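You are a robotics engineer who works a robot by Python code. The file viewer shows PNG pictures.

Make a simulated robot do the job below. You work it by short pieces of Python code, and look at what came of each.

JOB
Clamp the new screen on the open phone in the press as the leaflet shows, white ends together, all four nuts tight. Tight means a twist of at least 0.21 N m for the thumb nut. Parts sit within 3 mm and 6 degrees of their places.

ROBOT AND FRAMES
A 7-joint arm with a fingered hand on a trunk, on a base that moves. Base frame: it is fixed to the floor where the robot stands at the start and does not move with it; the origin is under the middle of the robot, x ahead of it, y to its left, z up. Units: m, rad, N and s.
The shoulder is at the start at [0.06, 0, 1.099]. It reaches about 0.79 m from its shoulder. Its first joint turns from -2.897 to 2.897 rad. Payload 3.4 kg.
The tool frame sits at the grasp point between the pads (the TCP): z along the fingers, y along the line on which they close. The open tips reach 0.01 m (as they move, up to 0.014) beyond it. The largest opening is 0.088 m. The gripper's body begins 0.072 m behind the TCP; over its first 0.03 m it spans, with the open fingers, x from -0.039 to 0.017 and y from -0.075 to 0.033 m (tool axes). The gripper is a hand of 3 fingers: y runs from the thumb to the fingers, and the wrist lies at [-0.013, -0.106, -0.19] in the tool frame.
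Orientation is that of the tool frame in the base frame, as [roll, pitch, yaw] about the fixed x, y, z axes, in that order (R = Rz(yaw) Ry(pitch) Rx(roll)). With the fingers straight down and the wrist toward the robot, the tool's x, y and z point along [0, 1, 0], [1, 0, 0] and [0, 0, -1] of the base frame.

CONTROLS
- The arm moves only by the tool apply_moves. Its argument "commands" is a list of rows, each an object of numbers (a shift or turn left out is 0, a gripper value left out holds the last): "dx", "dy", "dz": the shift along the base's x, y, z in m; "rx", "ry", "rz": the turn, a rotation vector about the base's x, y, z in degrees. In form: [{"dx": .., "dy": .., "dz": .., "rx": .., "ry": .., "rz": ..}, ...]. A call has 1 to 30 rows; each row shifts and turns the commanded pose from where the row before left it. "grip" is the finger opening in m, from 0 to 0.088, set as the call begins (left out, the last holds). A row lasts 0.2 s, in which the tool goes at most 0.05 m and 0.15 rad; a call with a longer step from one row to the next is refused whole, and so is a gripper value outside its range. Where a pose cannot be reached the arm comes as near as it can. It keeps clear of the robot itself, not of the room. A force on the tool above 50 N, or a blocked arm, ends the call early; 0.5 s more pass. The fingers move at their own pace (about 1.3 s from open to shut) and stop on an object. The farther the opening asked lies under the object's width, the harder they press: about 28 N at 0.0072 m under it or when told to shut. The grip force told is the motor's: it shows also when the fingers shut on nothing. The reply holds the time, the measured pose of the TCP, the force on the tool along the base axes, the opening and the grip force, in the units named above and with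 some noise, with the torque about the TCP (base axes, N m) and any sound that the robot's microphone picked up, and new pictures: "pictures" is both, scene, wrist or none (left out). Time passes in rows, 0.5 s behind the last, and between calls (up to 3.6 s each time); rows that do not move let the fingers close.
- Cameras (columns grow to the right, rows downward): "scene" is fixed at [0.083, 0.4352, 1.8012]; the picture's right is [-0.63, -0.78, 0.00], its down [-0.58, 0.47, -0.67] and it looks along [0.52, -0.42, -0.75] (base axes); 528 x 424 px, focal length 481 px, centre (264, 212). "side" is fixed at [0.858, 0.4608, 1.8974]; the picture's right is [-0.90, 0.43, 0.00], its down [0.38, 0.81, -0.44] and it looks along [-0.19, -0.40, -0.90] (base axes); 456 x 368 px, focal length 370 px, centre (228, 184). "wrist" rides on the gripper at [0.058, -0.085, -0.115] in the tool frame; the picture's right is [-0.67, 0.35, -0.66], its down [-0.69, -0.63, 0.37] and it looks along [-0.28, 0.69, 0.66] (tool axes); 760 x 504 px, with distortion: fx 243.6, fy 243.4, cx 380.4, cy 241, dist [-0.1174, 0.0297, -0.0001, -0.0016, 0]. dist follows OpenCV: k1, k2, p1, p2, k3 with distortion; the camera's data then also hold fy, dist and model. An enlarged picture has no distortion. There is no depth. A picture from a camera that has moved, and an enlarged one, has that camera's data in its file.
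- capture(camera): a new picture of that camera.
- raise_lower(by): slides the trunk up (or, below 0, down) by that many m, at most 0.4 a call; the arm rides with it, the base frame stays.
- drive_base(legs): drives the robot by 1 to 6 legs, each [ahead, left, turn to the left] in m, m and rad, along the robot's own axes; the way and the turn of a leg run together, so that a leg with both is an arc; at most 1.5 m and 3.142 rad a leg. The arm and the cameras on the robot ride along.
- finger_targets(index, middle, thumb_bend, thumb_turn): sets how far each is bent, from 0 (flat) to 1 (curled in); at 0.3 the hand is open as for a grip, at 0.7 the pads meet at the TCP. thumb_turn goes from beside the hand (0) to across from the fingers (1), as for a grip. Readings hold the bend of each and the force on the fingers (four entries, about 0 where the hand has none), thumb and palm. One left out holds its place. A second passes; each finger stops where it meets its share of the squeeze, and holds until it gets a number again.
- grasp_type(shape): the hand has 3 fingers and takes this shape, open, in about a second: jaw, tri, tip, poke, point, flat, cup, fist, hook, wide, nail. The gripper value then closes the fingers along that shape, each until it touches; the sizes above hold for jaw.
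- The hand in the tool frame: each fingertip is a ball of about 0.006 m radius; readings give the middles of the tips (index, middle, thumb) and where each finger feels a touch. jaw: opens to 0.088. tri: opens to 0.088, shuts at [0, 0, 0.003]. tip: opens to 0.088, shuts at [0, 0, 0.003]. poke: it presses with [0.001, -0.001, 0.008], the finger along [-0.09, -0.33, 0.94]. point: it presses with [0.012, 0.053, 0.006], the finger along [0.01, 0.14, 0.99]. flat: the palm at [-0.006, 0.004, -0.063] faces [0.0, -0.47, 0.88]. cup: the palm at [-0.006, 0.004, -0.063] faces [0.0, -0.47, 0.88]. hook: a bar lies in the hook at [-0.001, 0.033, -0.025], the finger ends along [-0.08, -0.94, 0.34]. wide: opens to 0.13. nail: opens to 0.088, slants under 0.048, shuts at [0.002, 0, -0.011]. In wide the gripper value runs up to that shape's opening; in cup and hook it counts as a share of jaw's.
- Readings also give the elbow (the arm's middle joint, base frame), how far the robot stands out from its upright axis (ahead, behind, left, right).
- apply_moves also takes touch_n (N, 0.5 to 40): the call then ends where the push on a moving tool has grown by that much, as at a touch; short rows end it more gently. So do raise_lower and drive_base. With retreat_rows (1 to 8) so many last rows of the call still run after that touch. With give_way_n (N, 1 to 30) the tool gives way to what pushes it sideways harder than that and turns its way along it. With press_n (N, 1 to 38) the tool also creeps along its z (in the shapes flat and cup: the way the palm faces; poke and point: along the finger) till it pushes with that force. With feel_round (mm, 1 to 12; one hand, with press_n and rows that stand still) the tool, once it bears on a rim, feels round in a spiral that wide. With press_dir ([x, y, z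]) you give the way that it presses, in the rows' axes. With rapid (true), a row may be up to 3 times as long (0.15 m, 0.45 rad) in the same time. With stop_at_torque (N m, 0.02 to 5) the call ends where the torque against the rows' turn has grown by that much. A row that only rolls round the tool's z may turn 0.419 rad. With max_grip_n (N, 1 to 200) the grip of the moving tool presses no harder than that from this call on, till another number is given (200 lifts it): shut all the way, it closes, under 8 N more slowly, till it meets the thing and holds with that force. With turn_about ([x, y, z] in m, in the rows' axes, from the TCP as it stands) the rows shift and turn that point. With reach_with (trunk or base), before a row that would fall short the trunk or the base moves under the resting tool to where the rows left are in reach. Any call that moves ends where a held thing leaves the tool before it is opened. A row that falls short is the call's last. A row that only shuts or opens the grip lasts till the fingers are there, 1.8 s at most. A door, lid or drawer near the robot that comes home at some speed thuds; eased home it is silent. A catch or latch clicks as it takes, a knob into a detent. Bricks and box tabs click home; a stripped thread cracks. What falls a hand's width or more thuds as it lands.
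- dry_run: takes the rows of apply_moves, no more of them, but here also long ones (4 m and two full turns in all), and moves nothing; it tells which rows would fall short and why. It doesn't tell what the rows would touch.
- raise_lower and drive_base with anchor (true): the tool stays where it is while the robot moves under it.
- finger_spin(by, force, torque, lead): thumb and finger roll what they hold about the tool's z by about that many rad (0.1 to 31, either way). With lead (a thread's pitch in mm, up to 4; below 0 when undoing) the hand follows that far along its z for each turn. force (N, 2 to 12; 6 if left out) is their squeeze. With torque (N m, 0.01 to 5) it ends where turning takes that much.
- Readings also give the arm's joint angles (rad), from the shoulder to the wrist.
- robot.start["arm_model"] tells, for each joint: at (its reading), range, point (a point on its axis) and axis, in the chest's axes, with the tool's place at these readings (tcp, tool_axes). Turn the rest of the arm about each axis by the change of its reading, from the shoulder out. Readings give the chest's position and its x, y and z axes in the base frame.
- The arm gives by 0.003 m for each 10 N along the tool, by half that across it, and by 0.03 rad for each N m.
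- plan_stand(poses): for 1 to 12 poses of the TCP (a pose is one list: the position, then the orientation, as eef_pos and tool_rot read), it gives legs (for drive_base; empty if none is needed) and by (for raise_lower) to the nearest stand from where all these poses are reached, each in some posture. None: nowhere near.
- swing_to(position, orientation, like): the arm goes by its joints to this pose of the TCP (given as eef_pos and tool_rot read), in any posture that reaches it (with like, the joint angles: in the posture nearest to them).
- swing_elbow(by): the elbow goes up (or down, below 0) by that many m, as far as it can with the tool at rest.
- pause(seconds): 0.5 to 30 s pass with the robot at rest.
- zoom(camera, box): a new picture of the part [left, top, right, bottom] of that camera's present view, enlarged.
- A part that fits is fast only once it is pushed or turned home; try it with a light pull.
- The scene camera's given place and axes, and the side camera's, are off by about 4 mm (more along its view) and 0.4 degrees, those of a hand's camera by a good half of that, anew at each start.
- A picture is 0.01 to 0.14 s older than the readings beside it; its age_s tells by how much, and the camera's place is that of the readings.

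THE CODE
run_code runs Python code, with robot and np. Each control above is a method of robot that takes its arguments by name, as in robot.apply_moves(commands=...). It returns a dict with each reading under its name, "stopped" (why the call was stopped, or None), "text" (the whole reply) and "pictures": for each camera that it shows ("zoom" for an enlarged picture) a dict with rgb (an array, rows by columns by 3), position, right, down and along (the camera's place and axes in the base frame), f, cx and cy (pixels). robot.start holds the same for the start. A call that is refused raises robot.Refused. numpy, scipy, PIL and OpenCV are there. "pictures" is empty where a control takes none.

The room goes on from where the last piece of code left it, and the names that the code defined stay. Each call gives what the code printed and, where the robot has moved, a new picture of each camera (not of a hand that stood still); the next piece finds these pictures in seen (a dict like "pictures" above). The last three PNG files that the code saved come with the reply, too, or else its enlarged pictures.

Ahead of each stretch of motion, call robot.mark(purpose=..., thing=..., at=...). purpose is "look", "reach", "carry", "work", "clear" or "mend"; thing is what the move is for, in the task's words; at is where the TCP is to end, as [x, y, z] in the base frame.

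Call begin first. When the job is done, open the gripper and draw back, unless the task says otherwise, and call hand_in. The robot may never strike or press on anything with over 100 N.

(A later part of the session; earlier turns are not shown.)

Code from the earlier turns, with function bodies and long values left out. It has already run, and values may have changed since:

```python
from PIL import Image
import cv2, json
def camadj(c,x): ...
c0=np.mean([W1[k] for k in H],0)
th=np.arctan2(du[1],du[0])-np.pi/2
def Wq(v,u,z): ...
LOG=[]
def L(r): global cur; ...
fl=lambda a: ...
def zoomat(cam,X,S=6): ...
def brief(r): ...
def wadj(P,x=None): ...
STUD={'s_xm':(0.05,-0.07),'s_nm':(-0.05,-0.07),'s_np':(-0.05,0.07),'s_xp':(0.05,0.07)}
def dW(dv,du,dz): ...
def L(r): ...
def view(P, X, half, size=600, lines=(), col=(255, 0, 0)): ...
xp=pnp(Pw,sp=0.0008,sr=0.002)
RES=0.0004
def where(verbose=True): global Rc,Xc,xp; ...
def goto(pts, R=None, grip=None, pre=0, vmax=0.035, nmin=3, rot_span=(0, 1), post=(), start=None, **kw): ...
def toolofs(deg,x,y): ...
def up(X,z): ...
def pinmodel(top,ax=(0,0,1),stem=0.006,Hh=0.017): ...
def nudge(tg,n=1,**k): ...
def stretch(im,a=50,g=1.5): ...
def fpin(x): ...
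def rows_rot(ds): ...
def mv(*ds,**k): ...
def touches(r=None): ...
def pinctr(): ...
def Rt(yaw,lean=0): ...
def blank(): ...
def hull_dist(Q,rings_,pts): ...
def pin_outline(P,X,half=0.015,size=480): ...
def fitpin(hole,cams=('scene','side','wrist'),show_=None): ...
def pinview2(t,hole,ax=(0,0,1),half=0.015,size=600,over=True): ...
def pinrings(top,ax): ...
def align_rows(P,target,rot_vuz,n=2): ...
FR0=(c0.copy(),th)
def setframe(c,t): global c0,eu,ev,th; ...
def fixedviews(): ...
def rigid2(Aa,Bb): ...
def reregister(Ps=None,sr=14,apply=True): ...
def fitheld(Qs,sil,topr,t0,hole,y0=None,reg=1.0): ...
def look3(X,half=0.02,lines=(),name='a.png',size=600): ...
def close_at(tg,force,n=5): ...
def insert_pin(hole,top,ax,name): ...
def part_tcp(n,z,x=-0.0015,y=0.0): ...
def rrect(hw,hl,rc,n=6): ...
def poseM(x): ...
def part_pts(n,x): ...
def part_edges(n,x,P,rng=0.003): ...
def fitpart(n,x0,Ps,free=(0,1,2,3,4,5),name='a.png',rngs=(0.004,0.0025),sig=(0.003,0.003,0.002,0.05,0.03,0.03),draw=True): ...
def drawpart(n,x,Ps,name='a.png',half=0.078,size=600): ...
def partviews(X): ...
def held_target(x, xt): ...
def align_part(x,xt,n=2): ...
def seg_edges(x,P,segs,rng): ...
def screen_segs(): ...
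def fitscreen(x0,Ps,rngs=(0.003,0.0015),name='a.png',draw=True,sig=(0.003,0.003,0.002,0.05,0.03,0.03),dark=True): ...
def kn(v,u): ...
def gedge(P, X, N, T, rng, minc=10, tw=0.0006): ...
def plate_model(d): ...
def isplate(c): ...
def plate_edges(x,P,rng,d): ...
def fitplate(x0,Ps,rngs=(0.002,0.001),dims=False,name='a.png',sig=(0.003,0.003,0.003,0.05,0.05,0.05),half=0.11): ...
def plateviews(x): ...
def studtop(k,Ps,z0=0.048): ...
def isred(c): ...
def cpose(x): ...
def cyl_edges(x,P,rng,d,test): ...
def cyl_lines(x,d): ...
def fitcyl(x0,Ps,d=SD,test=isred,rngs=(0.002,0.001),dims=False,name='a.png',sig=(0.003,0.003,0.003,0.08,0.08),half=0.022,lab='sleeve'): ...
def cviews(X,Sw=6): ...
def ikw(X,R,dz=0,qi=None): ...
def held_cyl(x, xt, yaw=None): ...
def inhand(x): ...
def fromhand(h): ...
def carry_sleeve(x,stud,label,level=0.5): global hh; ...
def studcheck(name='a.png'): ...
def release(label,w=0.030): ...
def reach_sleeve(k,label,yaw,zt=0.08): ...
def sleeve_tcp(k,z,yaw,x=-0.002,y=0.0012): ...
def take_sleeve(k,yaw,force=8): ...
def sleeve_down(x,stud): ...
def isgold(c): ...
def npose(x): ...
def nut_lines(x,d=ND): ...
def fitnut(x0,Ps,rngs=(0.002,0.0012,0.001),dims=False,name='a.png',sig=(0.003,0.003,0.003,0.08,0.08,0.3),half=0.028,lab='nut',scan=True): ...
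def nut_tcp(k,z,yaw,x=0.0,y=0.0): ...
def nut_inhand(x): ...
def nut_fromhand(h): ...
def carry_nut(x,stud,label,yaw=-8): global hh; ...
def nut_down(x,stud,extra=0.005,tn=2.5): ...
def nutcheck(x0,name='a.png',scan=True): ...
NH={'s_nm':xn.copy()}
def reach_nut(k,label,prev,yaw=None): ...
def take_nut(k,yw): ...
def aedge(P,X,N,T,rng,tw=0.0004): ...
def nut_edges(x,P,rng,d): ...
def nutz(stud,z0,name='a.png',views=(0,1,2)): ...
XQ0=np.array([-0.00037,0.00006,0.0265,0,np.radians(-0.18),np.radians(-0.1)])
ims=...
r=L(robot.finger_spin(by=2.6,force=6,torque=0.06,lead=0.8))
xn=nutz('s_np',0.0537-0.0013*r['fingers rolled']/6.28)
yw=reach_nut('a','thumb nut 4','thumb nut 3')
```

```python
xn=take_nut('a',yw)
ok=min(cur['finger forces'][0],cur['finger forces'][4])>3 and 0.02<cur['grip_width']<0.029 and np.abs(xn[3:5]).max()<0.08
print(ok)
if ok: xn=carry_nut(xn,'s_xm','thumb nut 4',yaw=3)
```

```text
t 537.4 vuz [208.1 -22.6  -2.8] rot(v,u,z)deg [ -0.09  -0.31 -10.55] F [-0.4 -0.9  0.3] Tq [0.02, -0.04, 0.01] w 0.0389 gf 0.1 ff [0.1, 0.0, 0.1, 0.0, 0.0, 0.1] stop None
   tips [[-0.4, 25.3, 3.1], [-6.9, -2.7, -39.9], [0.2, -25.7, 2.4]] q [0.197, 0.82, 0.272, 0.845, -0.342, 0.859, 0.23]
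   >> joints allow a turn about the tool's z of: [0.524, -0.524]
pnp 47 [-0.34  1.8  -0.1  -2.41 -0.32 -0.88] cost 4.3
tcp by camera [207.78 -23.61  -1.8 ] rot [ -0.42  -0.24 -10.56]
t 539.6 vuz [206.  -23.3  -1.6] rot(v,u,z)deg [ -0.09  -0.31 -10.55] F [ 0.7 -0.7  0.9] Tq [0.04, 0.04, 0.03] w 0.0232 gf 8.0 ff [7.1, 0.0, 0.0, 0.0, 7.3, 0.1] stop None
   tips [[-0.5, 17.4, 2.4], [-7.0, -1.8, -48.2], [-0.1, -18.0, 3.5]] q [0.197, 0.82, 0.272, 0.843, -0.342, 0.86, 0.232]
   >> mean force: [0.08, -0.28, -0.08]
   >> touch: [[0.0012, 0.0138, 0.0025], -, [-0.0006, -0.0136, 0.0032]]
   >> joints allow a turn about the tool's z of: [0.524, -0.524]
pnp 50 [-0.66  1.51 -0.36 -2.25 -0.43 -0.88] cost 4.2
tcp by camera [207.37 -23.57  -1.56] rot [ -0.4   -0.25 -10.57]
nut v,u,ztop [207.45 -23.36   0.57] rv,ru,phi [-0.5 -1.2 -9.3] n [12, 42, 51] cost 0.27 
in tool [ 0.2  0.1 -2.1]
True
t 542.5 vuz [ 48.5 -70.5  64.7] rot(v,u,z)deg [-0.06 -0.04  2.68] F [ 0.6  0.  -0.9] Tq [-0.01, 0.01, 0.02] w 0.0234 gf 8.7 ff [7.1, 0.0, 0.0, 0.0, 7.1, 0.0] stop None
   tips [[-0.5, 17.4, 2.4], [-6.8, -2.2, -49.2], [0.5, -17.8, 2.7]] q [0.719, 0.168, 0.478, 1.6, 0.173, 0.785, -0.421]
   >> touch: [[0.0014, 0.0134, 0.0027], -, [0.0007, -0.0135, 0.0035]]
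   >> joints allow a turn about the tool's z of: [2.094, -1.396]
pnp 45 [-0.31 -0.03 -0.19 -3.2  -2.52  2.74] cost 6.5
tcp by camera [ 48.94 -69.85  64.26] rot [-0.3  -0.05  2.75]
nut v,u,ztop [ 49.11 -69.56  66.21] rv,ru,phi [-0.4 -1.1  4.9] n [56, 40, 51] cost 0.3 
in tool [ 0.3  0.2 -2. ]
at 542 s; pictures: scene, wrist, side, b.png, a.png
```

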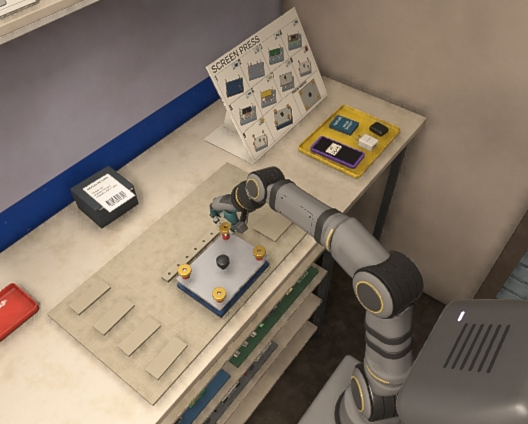

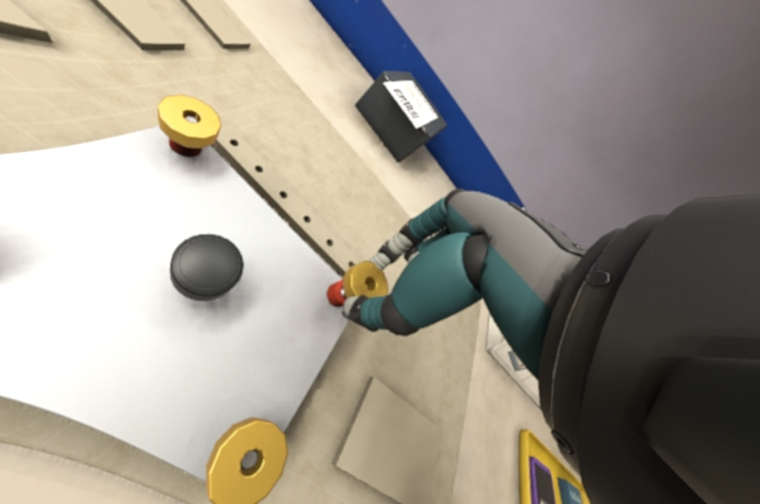

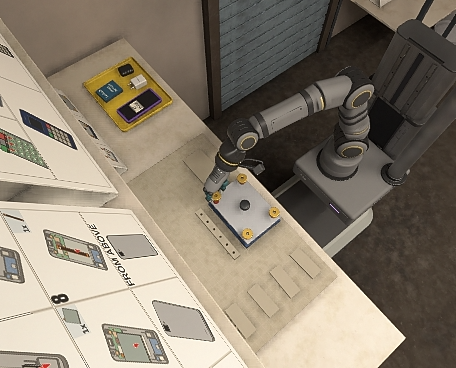

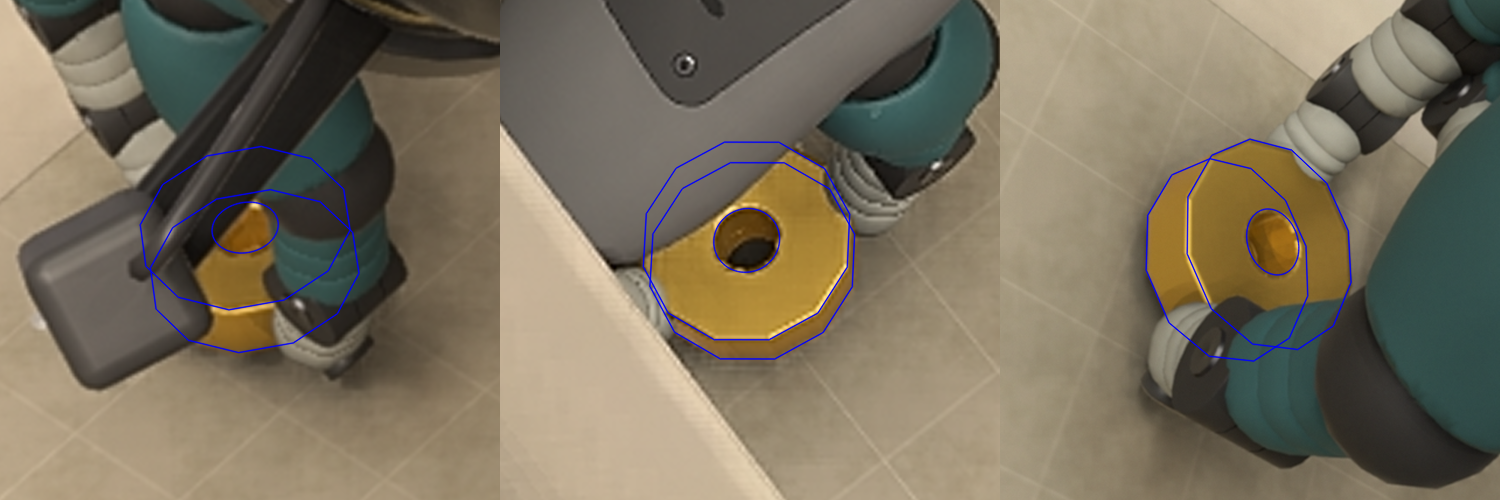

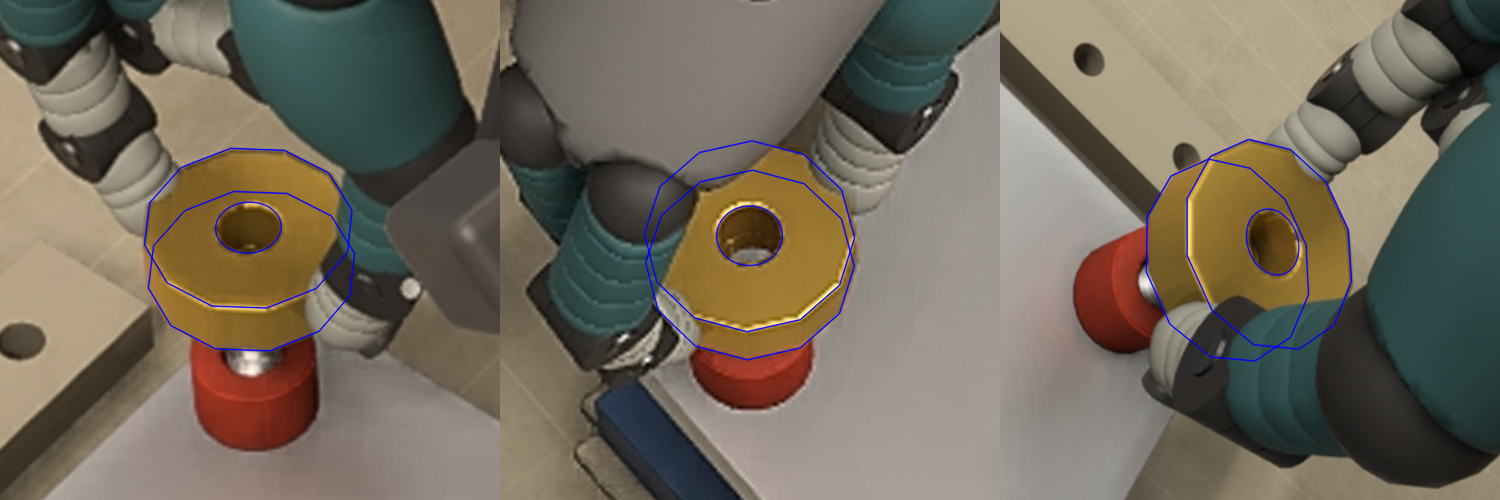

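```python
x_=xn.copy();x_[3:5]*=0.5;x_[:2]-=[0.0001,0.0003]
xn=nut_down(x_,'s_xm',extra=0.0052,tn=3.5)
```

```text
correction [ 0.89 -0.1 ] to the tip 4.2
t 544.9 vuz [ 51.  -70.2  55.3] rot(v,u,z)deg [-0.06  0.09  2.68] F [ 0.1 -1.2 -1.2] Tq [-0.02, -0.02, -0.03] w 0.0239 gf 8.4 ff [7.7, 0.1, 0.0, 0.0, 7.4, 0.0] stop None
   tips [[-0.5, 17.4, 2.4], [-6.8, -2.2, -49.2], [1.0, -17.8, 1.3]] q [0.717, 0.176, 0.476, 1.616, 0.171, 0.761, -0.422]
   >> touch: [[0.0006, 0.0139, 0.003], -, [0.0003, -0.0142, 0.0015]]
   >> joints allow a turn about the tool's z of: [2.094, -1.571]
pnp 44 [-0.45 -0.35 -0.91 -1.   -1.24 -0.25] cost 3.5
tcp by camera [ 50.2  -70.45  55.59] rot [-0.29  0.04  2.73]
nut v,u,ztop [ 50.31 -69.81  57.66] rv,ru,phi [-0.9 -1.2  2.8] n [55, 40, 51] cost 0.31 
in tool [ 0.6  0.1 -2.1]
at 545 s; pictures: scene, wrist, side, a.png
```

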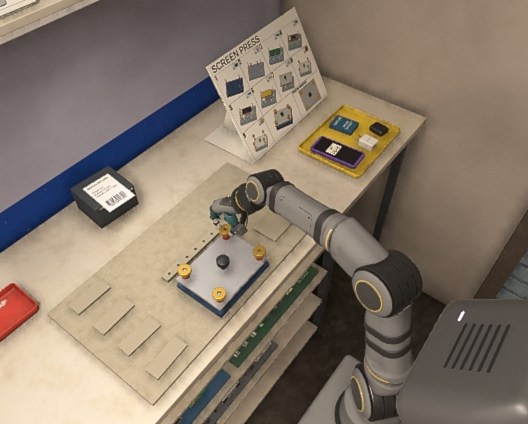

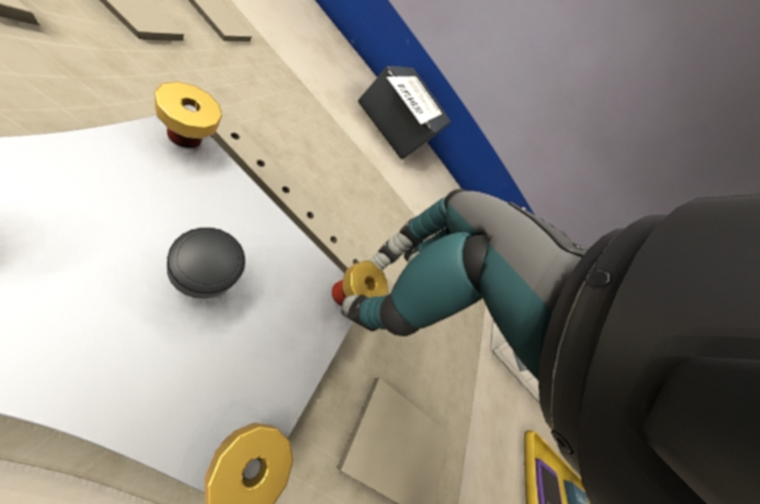

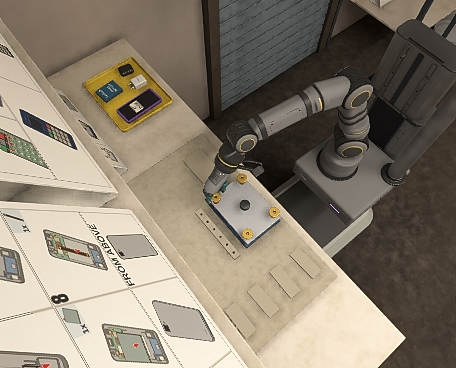

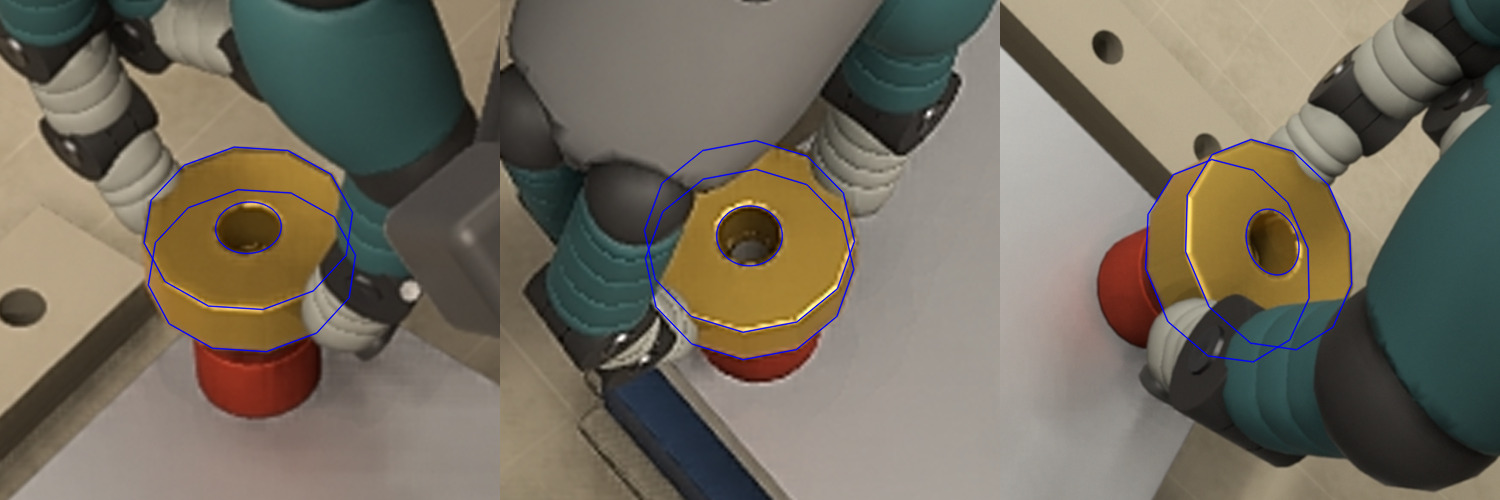

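```python
robot.mark(purpose='work',thing='thumb nut 4',at=fl(Wq(0.05,-0.07,0.051)))
mv((0,0,-0.0006),(0,0,-0.0005),(0,0,0),(0,0,0))
r=L(robot.finger_spin(by=22,force=6,torque=0.07,lead=0.95));brief(r)
where()
xn=nutz('s_xm',max(0.0532,0.0576-0.00133*r['fingers rolled']/6.28))
xq=fitplate(XQ0,plateviews(XQ0),name='b.png',rngs=(0.001,0.0007))
```

```text
t 545.7 vuz [ 50.8 -70.2  54.8] rot(v,u,z)deg [-0.06 -0.04  2.68] F [ 0.8 -1.3  2.6] Tq [-0.02, 0.02, -0.01] w 0.024 gf 8.1 ff [8.7, 0.0, 0.0, 0.1, 7.4, 0.0] stop None
   tips [[-0.5, 17.4, 2.4], [-6.8, -2.2, -49.2], [1.0, -17.8, 1.3]] q [0.717, 0.176, 0.476, 1.62, 0.171, 0.757, -0.424]
   >> mean force: [1.04, -0.67, 1.81]
   >> touch: [[0.0008, 0.0145, 0.0036], -, [0.0007, -0.0136, 0.0019]]
   >> joints allow a turn about the tool's z of: [2.094, -1.571]
t 605.0 vuz [ 49.9 -70.6  51.5] rot(v,u,z)deg [-0.06  0.09  2.68] F [-0.   0.3 -0.3] Tq [-0.02, -0.01, -0.02] w 0.0311 gf 0.0 ff [0.1, 0.0, 0.1, 0.1, 0.0, 0.0] stop None
   tips [[-1.4, 22.7, 2.8], [-7.3, -1.5, -43.9], [2.1, -23.6, 2.2]] q [0.717, 0.176, 0.476, 1.63, 0.173, 0.747, -0.428]
   >> fingers rolled: 21.031
   >> strokes: 30
pnp 43 [-2.08  0.02 -1.04 -3.06 -1.92  0.04] cost 6.8
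tcp by camera [ 49.88 -70.08  51.27] rot [-0.3   0.04  2.75]
s_xm v,u,ztop [ 50.4  -69.89  53.05] rv,ru,phi [-0.  -0.  -3.2] n [59, 50, 55] cost 0.29 
in tool [ 0.1  0.5 -1.8]
plate v,u,ztop [-0.38  0.18 26.61] yaw,rv,ru [-0.1  -0.37 -0.14] n [108, 108, 54, 0, 18, 11] mad 0.088
at 605 s; pictures: scene, wrist, side, a.png, b.png
```

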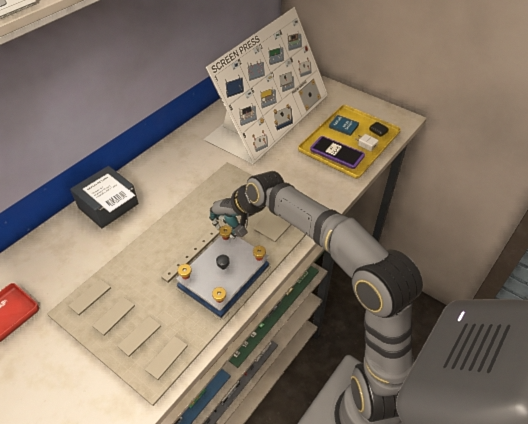

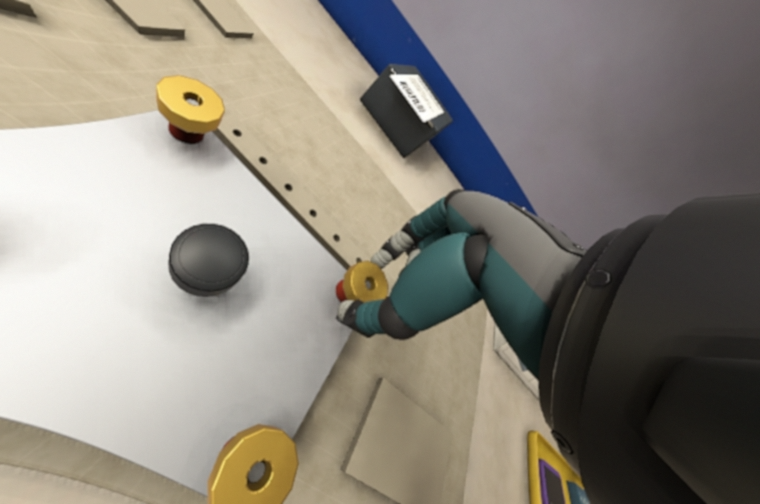

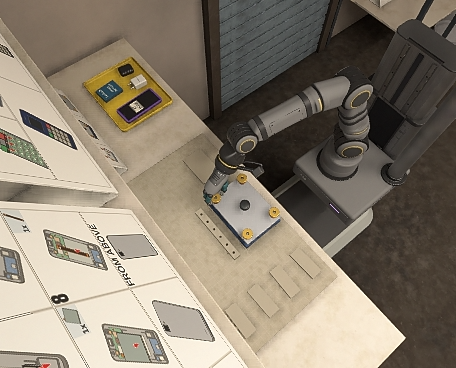

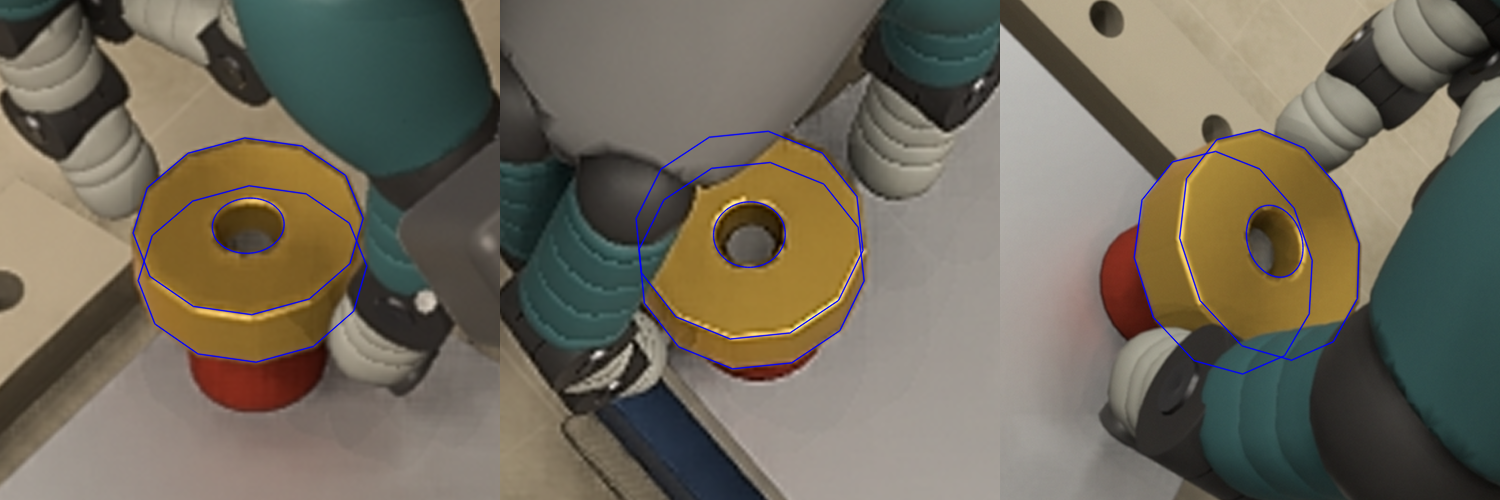

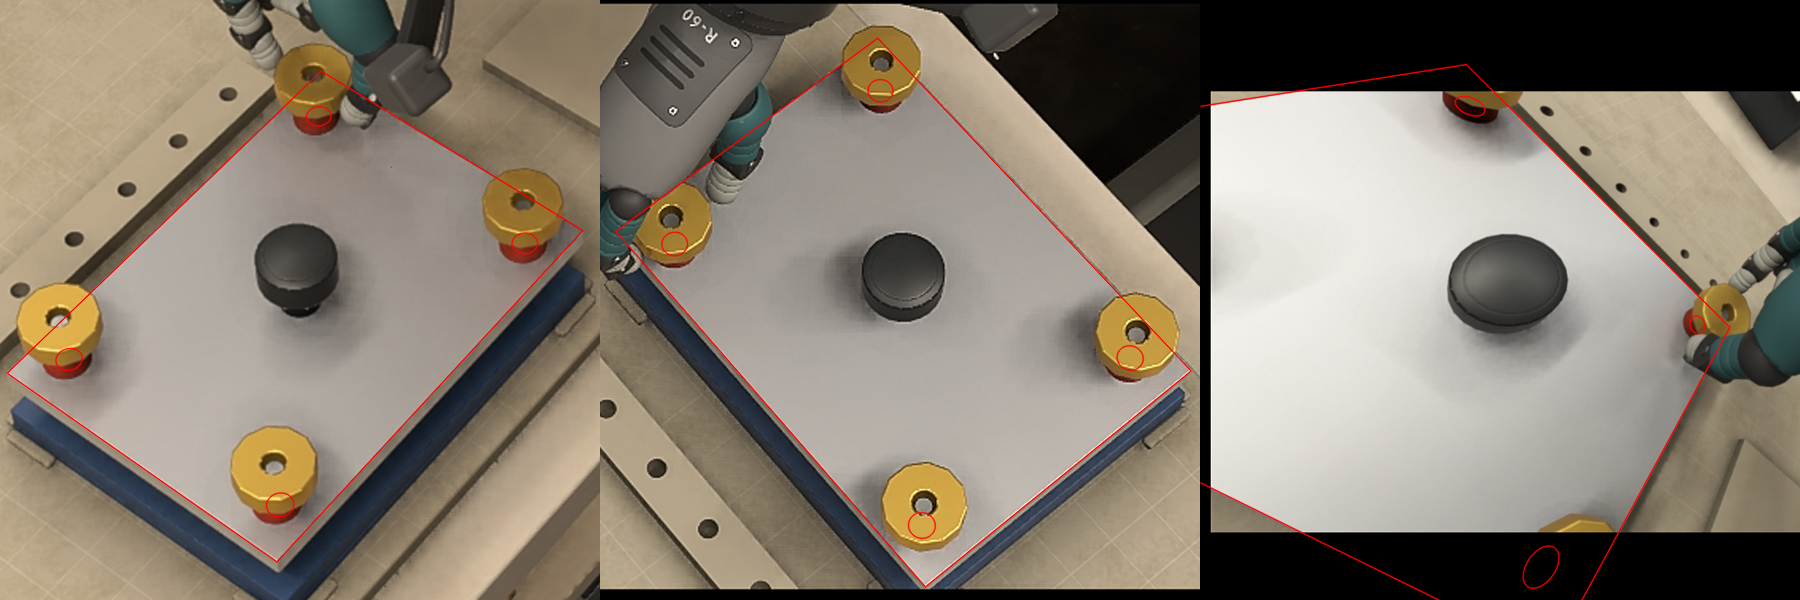

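```python
NH['s_xm']=xn.copy()
r=L(robot.finger_spin(by=3.0,force=12,torque=0.30,lead=1.25));brief(r)
where()
xn=nutz('s_xm',0.0529)
xq=fitplate(XQ0,plateviews(XQ0),name='b.png',rngs=(0.001,0.0007))
```

```text
t 661.9 vuz [ 51.  -65.   50.7] rot(v,u,z)deg [ 0.    0.27 22.73] F [-2.2  0.9 -0.2] Tq [0.0, 0.01, -0.03] w 0.0469 gf 0.1 ff [0.1, 0.0, 0.0, 0.0, 1.6, 0.0] stop it turns too hard, or the strokes slip, at about 0.22 N m
   tips [[0.5, 28.9, 2.5], [-7.1, -2.5, -40.9], [1.0, -30.8, 3.2]] q [0.749, 0.274, 0.48, 1.515, 0.361, 0.916, -0.881]
   >> touch: [-, -, [-0.0007, -0.0253, 0.0031]]
   >> fingers rolled: 2.705
   >> strokes: 5
   >> stopped: it turns too hard, or the strokes slip, at about 0.22 N m
pnp 0 [0. 0. 0. 0. 0. 0.] cost 0.0
tcp by camera [ 52.49 -64.66  51.55] rot [-0.11  0.37 22.7 ]
s_xm v,u,ztop [ 50.11 -69.75  54.05] rv,ru,phi [-0.  -0.   7.7] n [3, 4, 3] cost 0.11 
in tool [-3.8 -4.2 -2.5]
plate v,u,ztop [-0.23 -0.05 28.6 ] yaw,rv,ru [-0.14  0.36  1.26] n [6, 11, 2, 0, 0, 0] mad 0.042
at 662 s; pictures: scene, wrist, side, a.png, b.png
```

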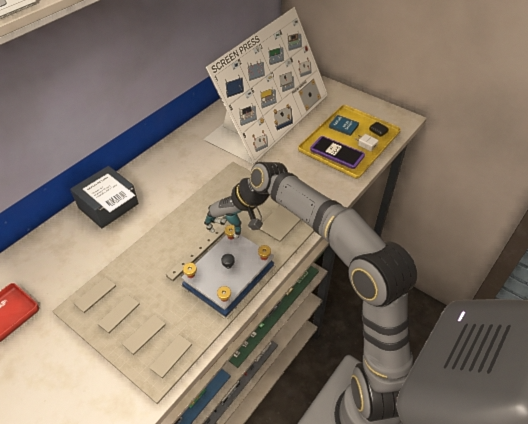

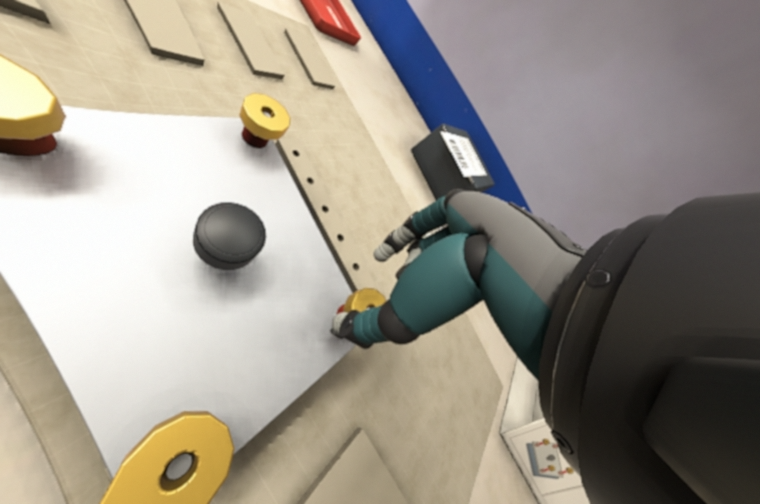

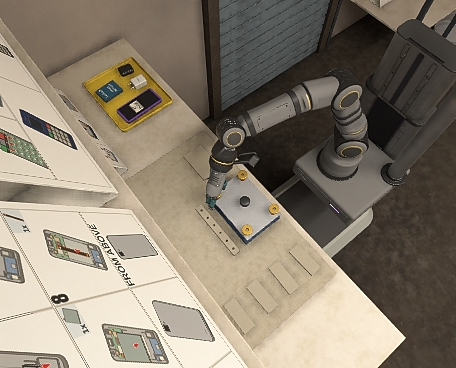

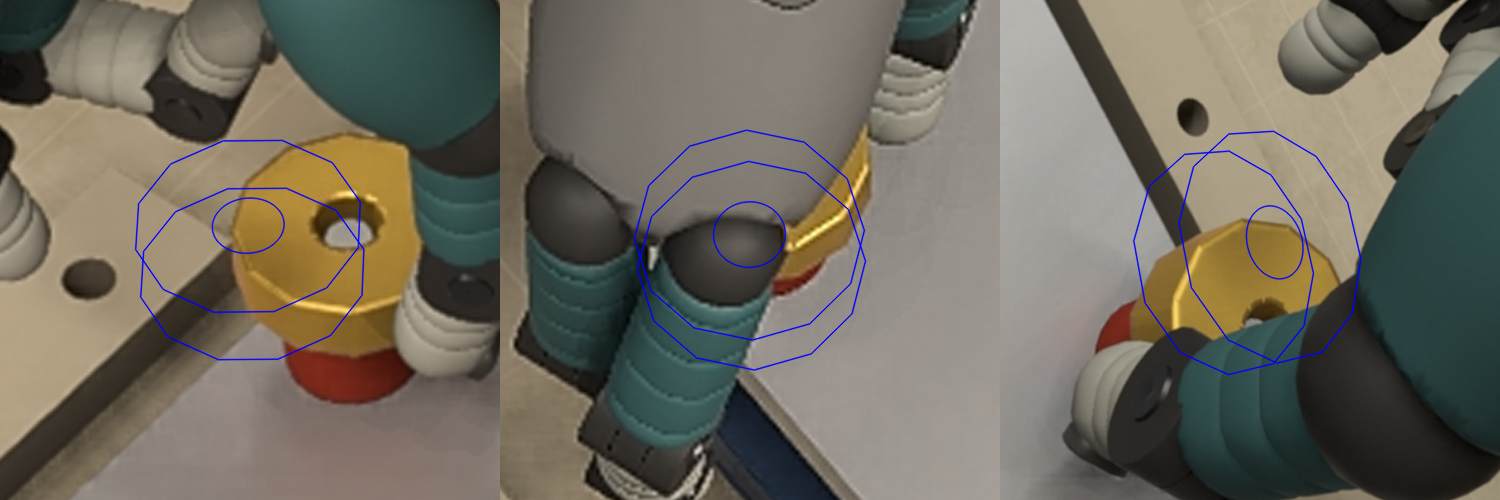

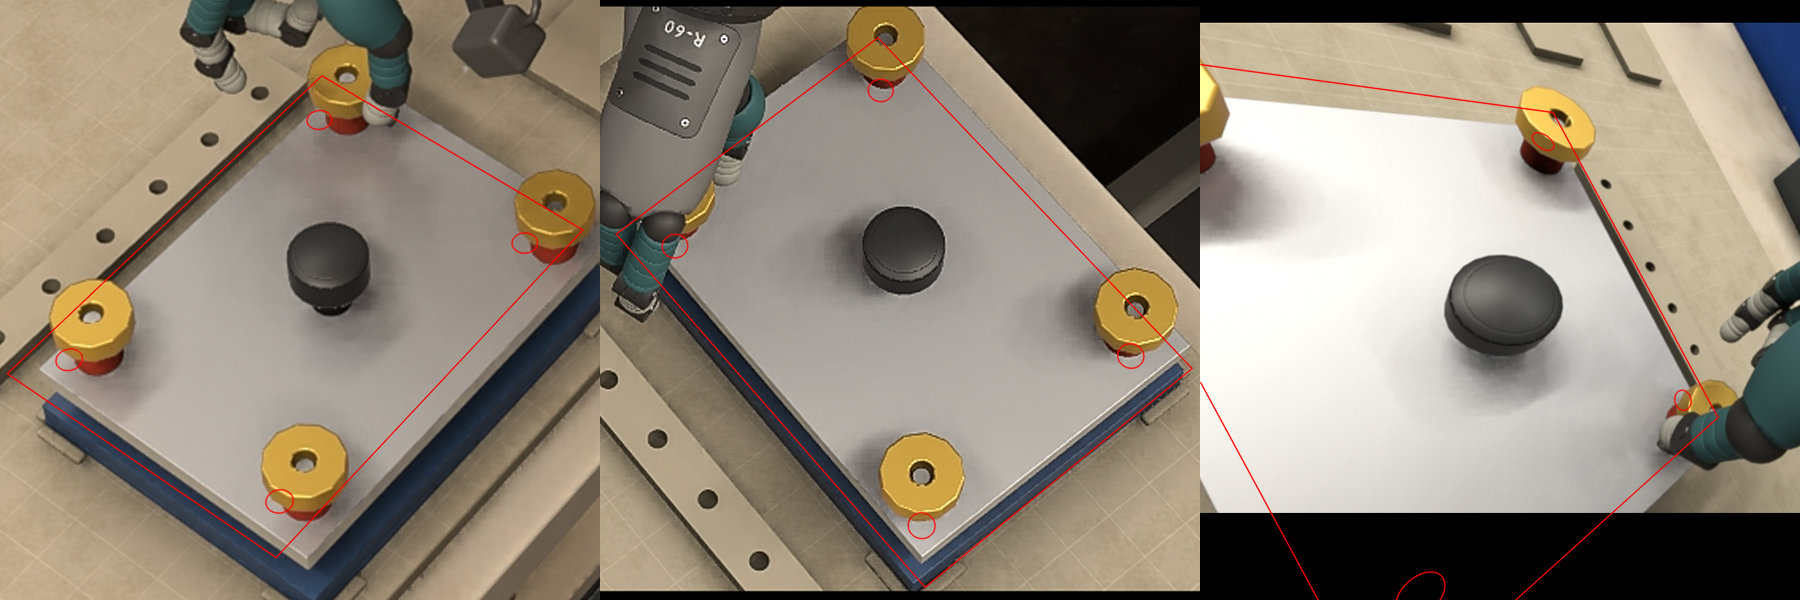

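```python
print(RES, c0, np.degrees(th)); print(globals().get('FR0'))
```

```text
0.0004 [0.634  0.1063 0.8743] 14.175308874092192
(array([0.624 , 0.1069, 0.8743]), np.float64(0.23395915997727812))
at 662 s; pictures: none, as the robot has not moved
```

```python
FR1=(c0.copy(),th)
Pf=fixedviews()
reregister(Pf,sr=32)
reregister(Pf,sr=6)
print(c0,np.degrees(th),'from the start',np.round((c0-FR0[0])*1000,1),round(np.degrees(th-FR0[1]),2))
where()
xq=fitplate(XQ0,plateviews(XQ0),name='b.png',rngs=(0.0015,0.001,0.0007))
ims=[]
for k in STUD:
    v,u=STUD[k];x=fitnut([v,u,0.053,0,0,0],cviews(Wq(v,u,0.053),4),sig=(0.002,0.002,0.002,1e-4,1e-4,0.3),name=None,lab=k);NH[k]=x;ims.append(fitnut.im[70:430])
Image.fromarray(np.vstack(ims)).save('a.png')
```

```text
mat shift [-7.39 -8.35] deg -0.683 n 157 157 err 0.29
mat shift [-0.01  0.03] deg -0.001 n 201 201 err 0.3
[0.6289 0.0964 0.8743] 13.491385099174817 from the start [  4.9 -10.5   0. ] 0.09
pnp 56 [-2.14 -0.69 -0.86 -0.95 -3.42 -0.37] cost 7.4
tcp by camera [ 58.66 -56.02  51.03] rot [-0.25  0.21 23.37]
plate v,u,ztop [-0.58 -0.22 26.23] yaw,rv,ru [-0.13 -0.19  0.03] n [111, 100, 73, 10, 23, 10] mad 0.069 
s_xm v,u,ztop [ 50.39 -70.41  51.57] rv,ru,phi [ 0.  -0.  -4.4] n [52, 11, 24] cost 0.33 
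s_nm v,u,ztop [-50.34 -70.14  53.  ] rv,ru,phi [-0.   0.  14.6] n [67, 64, 44] cost 0.37 
s_np v,u,ztop [-50.02  70.32  53.27] rv,ru,phi [-0.  -0.   3.6] n [64, 63, 2] cost 0.43 
s_xp v,u,ztop [50.13 69.85 52.37] rv,ru,phi [ 0.   0.  -0.6] n [64, 60, 64] cost 0.39
at 662 s; pictures: b.png, a.png
```

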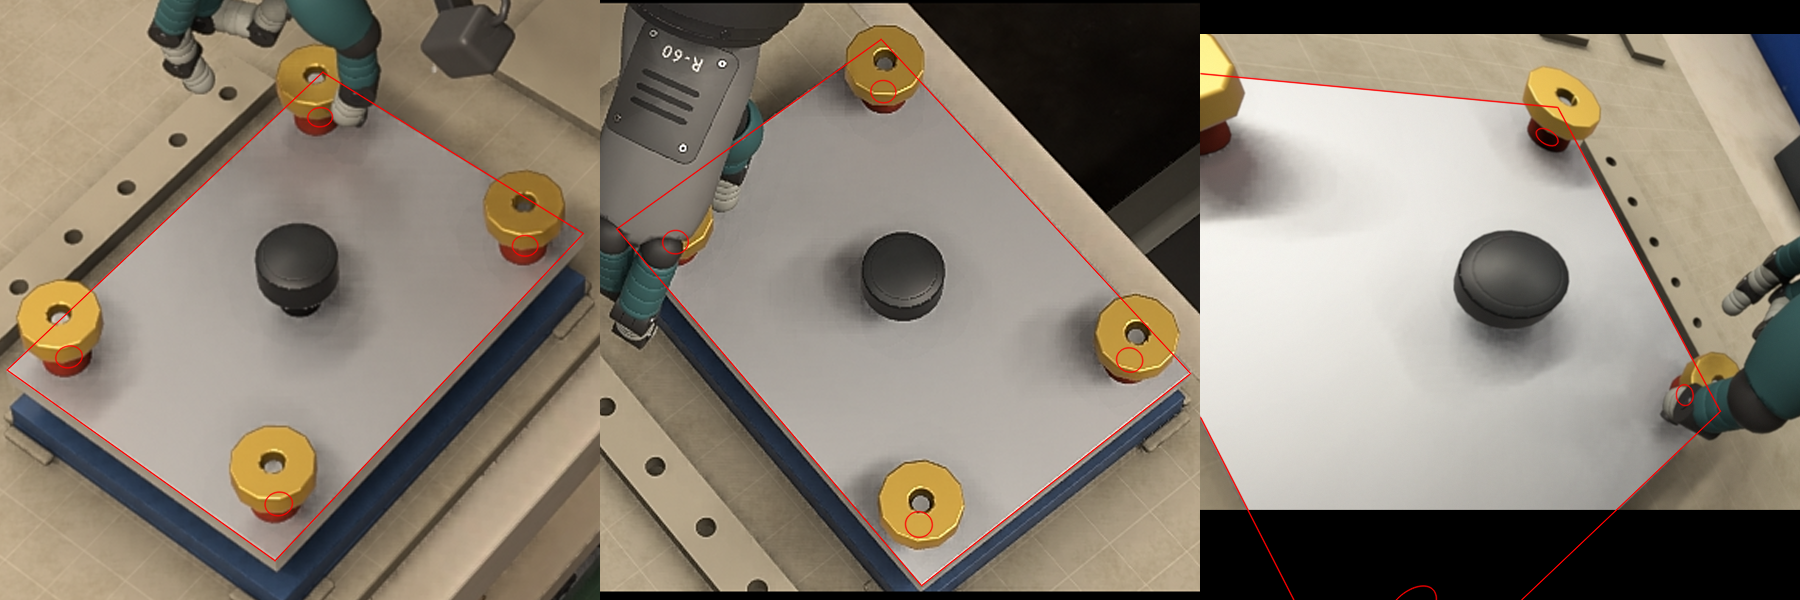

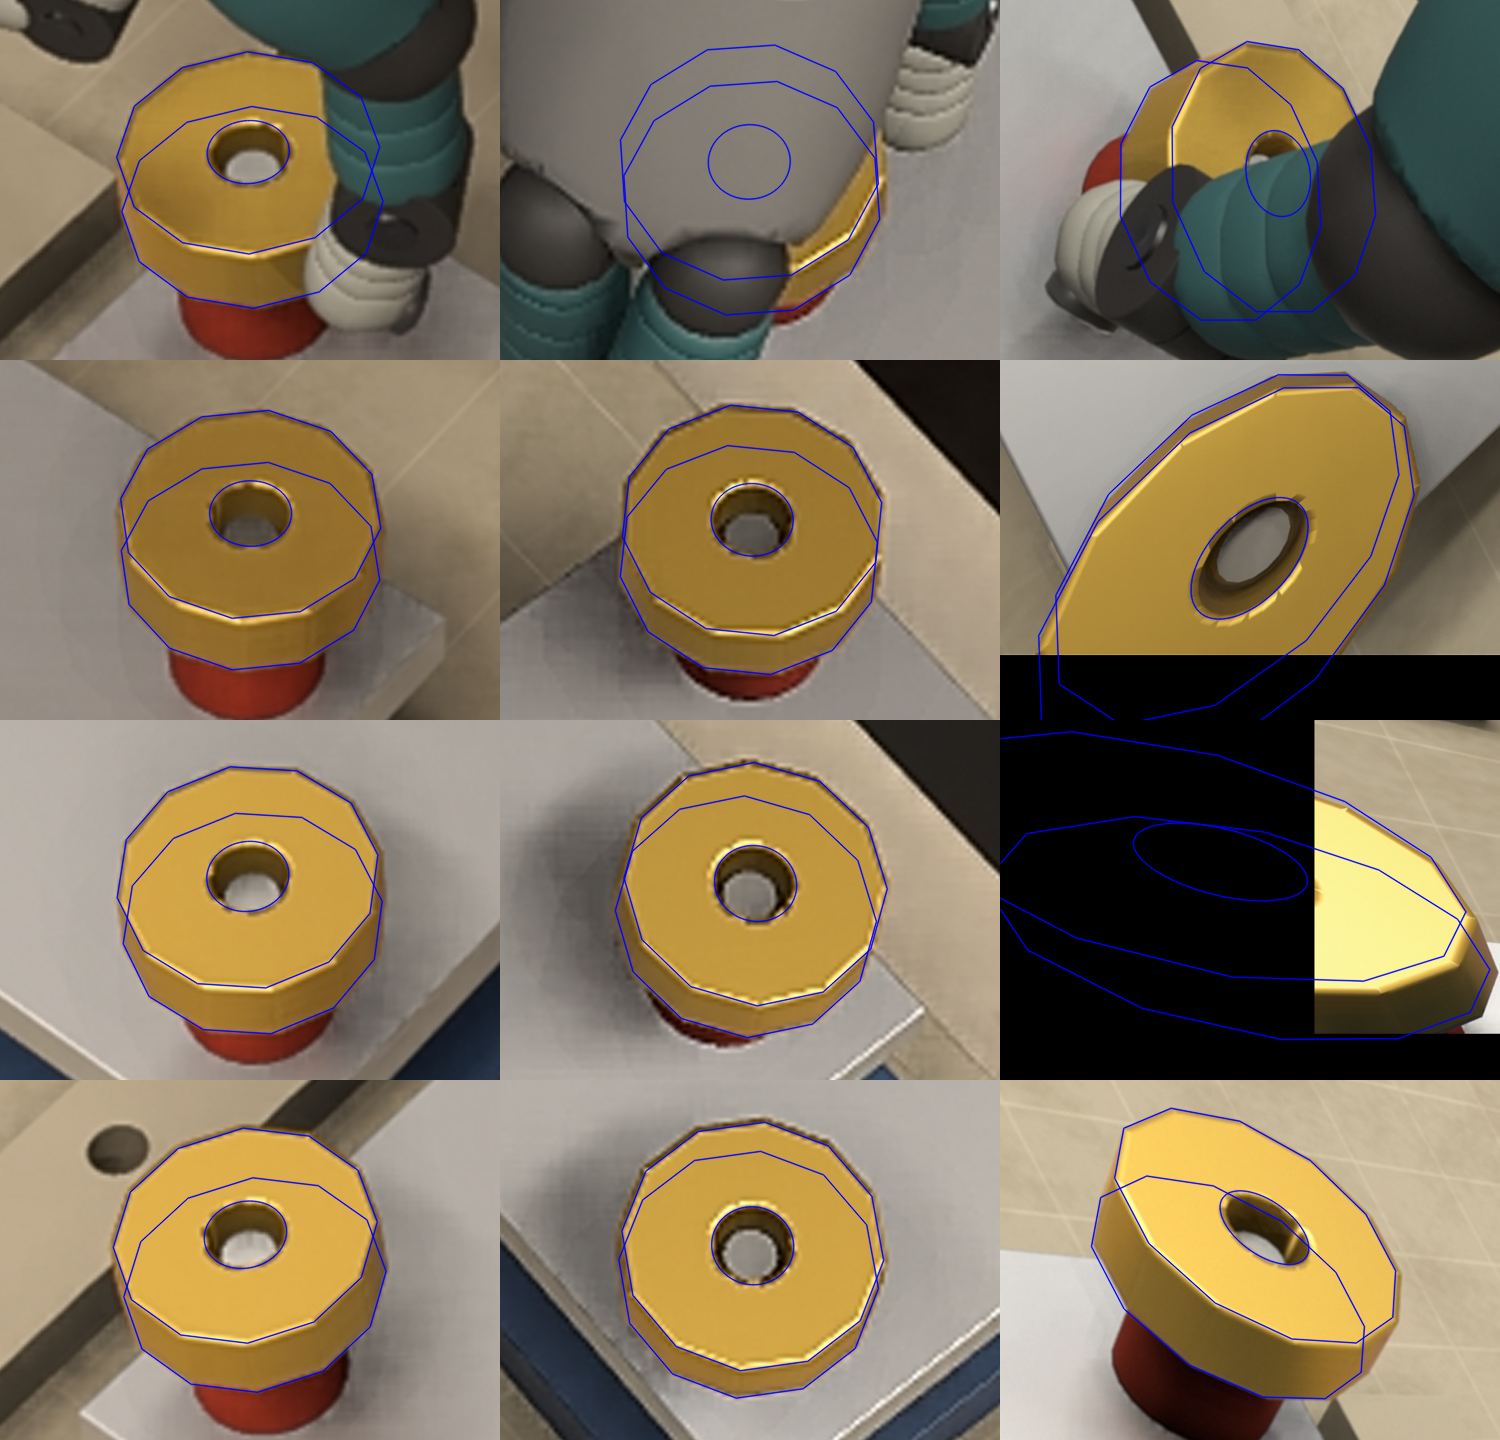

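```python
for i in range(3):
    r=robot.capture(camera='scene');print({k:v for k,v in r.items() if k not in('pictures',)})
Image.fromarray(np.zeros((8,8,3),np.uint8)).save('a.png')
T=np.array([e['wrist_torque'] for e in LOG if max(e['finger forces'])<0.3]);print(len(T),T.mean(0),T.std(0))
T=np.array([e['wrist_torque'] for e in LOG[-40:] if max(e['finger forces'])<0.3]);print(len(T),T.mean(0),T.std(0))
```

```text
{'stopped': None, 'text': 'taken', 'taken': ''}
{'stopped': None, 'text': 'taken', 'taken': ''}
{'stopped': None, 'text': 'taken', 'taken': ''}
70 [0.003  0.0024 0.0026] [0.0175 0.0187 0.0167]
21 [0.0043 0.0024 0.0005] [0.0192 0.0195 0.0189]
at 662 s; pictures: a.png
```

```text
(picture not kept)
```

```python
def stud_tcp(k,z,yaw,x=-0.0023,y=0.0):
    o=toolofs(yaw,x,y);return Wq(STUD[k][0]-o[0],STUD[k][1]-o[1],z)
robot.mark(purpose='clear',thing='thumb nut 4',at=fl(up(Xc,0.078)))
Y0=30
tg=stud_tcp('s_np',0.076,Y0)
p1=Xc+dW(-0.003,-0.003,0.003)
robot.mark(purpose='reach',thing='thumb nut 3',at=fl(up(tg,0.051)))
goto([p1,up(p1,0.07),up(p1,0.084)*0.9+up(tg,0.084)*0.1,up((p1+tg)/2,0.084),up(tg,0.084),tg],Rt(Y0),rot_span=(0.2,0.9),vmax=0.03)
r=L(robot.grasp_type(shape='jaw'));brief(r)
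where()
def allnuts(name='a.png'):
    ims=[]
    for k in STUD:
        v,u=STUD[k];x=fitnut([v,u,NH[k][2],0,0,0],cviews(Wq(v,u,0.053),4),sig=(0.0003,0.0003,0.002,1e-4,1e-4,0.3),name=None,lab=k,rngs=(0.0015,0.001,0.0007));NH[k]=x;ims.append(fitnut.im[70:430])
    if name: Image.fromarray(cv2.resize(np.vstack(ims),None,fx=0.7,fy=0.7,interpolation=cv2.INTER_AREA)).save(name)
allnuts()
xq=fitplate(xq,plateviews(xq),name='b.png',rngs=(0.001,0.0007))
```

```text
t 664.4 vuz [-51.   72.9  76. ] rot(v,u,z)deg [ 0.08 -0.07 29.95] F [0.1 0.2 0.4] Tq [-0.01, 0.0, 0.0] w 0.0448 gf 0.1 ff [0.0, 0.0, 0.1, 0.0, 0.1, 0.0] stop None
   tips [[0.5, 28.9, 2.5], [-7.1, -2.5, -40.9], [0.1, -29.2, 1.7]] q [0.686, -0.293, 0.499, 1.993, 0.663, 0.976, -0.958]
   >> joints allow a turn about the tool's z of: [2.793, -1.92]
t 665.3 vuz [-51.   72.5  76.4] rot(v,u,z)deg [ 0.08 -0.07 29.95] F [ 0.3 -1.  -0.5] Tq [-0.01, -0.02, -0.02] w 0.0791 gf 0.0 ff [0.1, 0.0, 0.0, 0.0, 0.0, 0.1] stop None
   tips [[4.8, 48.6, 3.1], [-8.4, 42.7, 4.3], [0.6, -50.0, 1.0]] q [0.686, -0.291, 0.497, 1.991, 0.663, 0.977, -0.958]
pnp 67 [-0.83 -0.99 -0.55  0.75 -2.09 -1.14] cost 12.7
tcp by camera [-50.95  72.07  75.46] rot [-0.12 -0.1  30.05]
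s_xm v,u,ztop [ 49.74 -70.24  52.39] rv,ru,phi [-0.   0.  -3.2] n [68, 57, 63] cost 0.3 
s_nm v,u,ztop [-50.45 -69.96  53.35] rv,ru,phi [  0.    0.  -12.2] n [0, 64, 60] cost 0.24 
s_np v,u,ztop [-49.59  69.86  52.44] rv,ru,phi [-0.  -0.   4.1] n [64, 3, 60] cost 0.34 
s_xp v,u,ztop [50.19 69.94 52.53] rv,ru,phi [ 0.   0.  -0.9] n [52, 59, 15] cost 0.24 
plate v,u,ztop [-0.6  -0.35 26.08] yaw,rv,ru [-0.09 -0.22  0.09] n [87, 105, 79, 40, 26, 32] mad 0.093
at 684 s; pictures: scene, wrist, side, a.png, b.png
```

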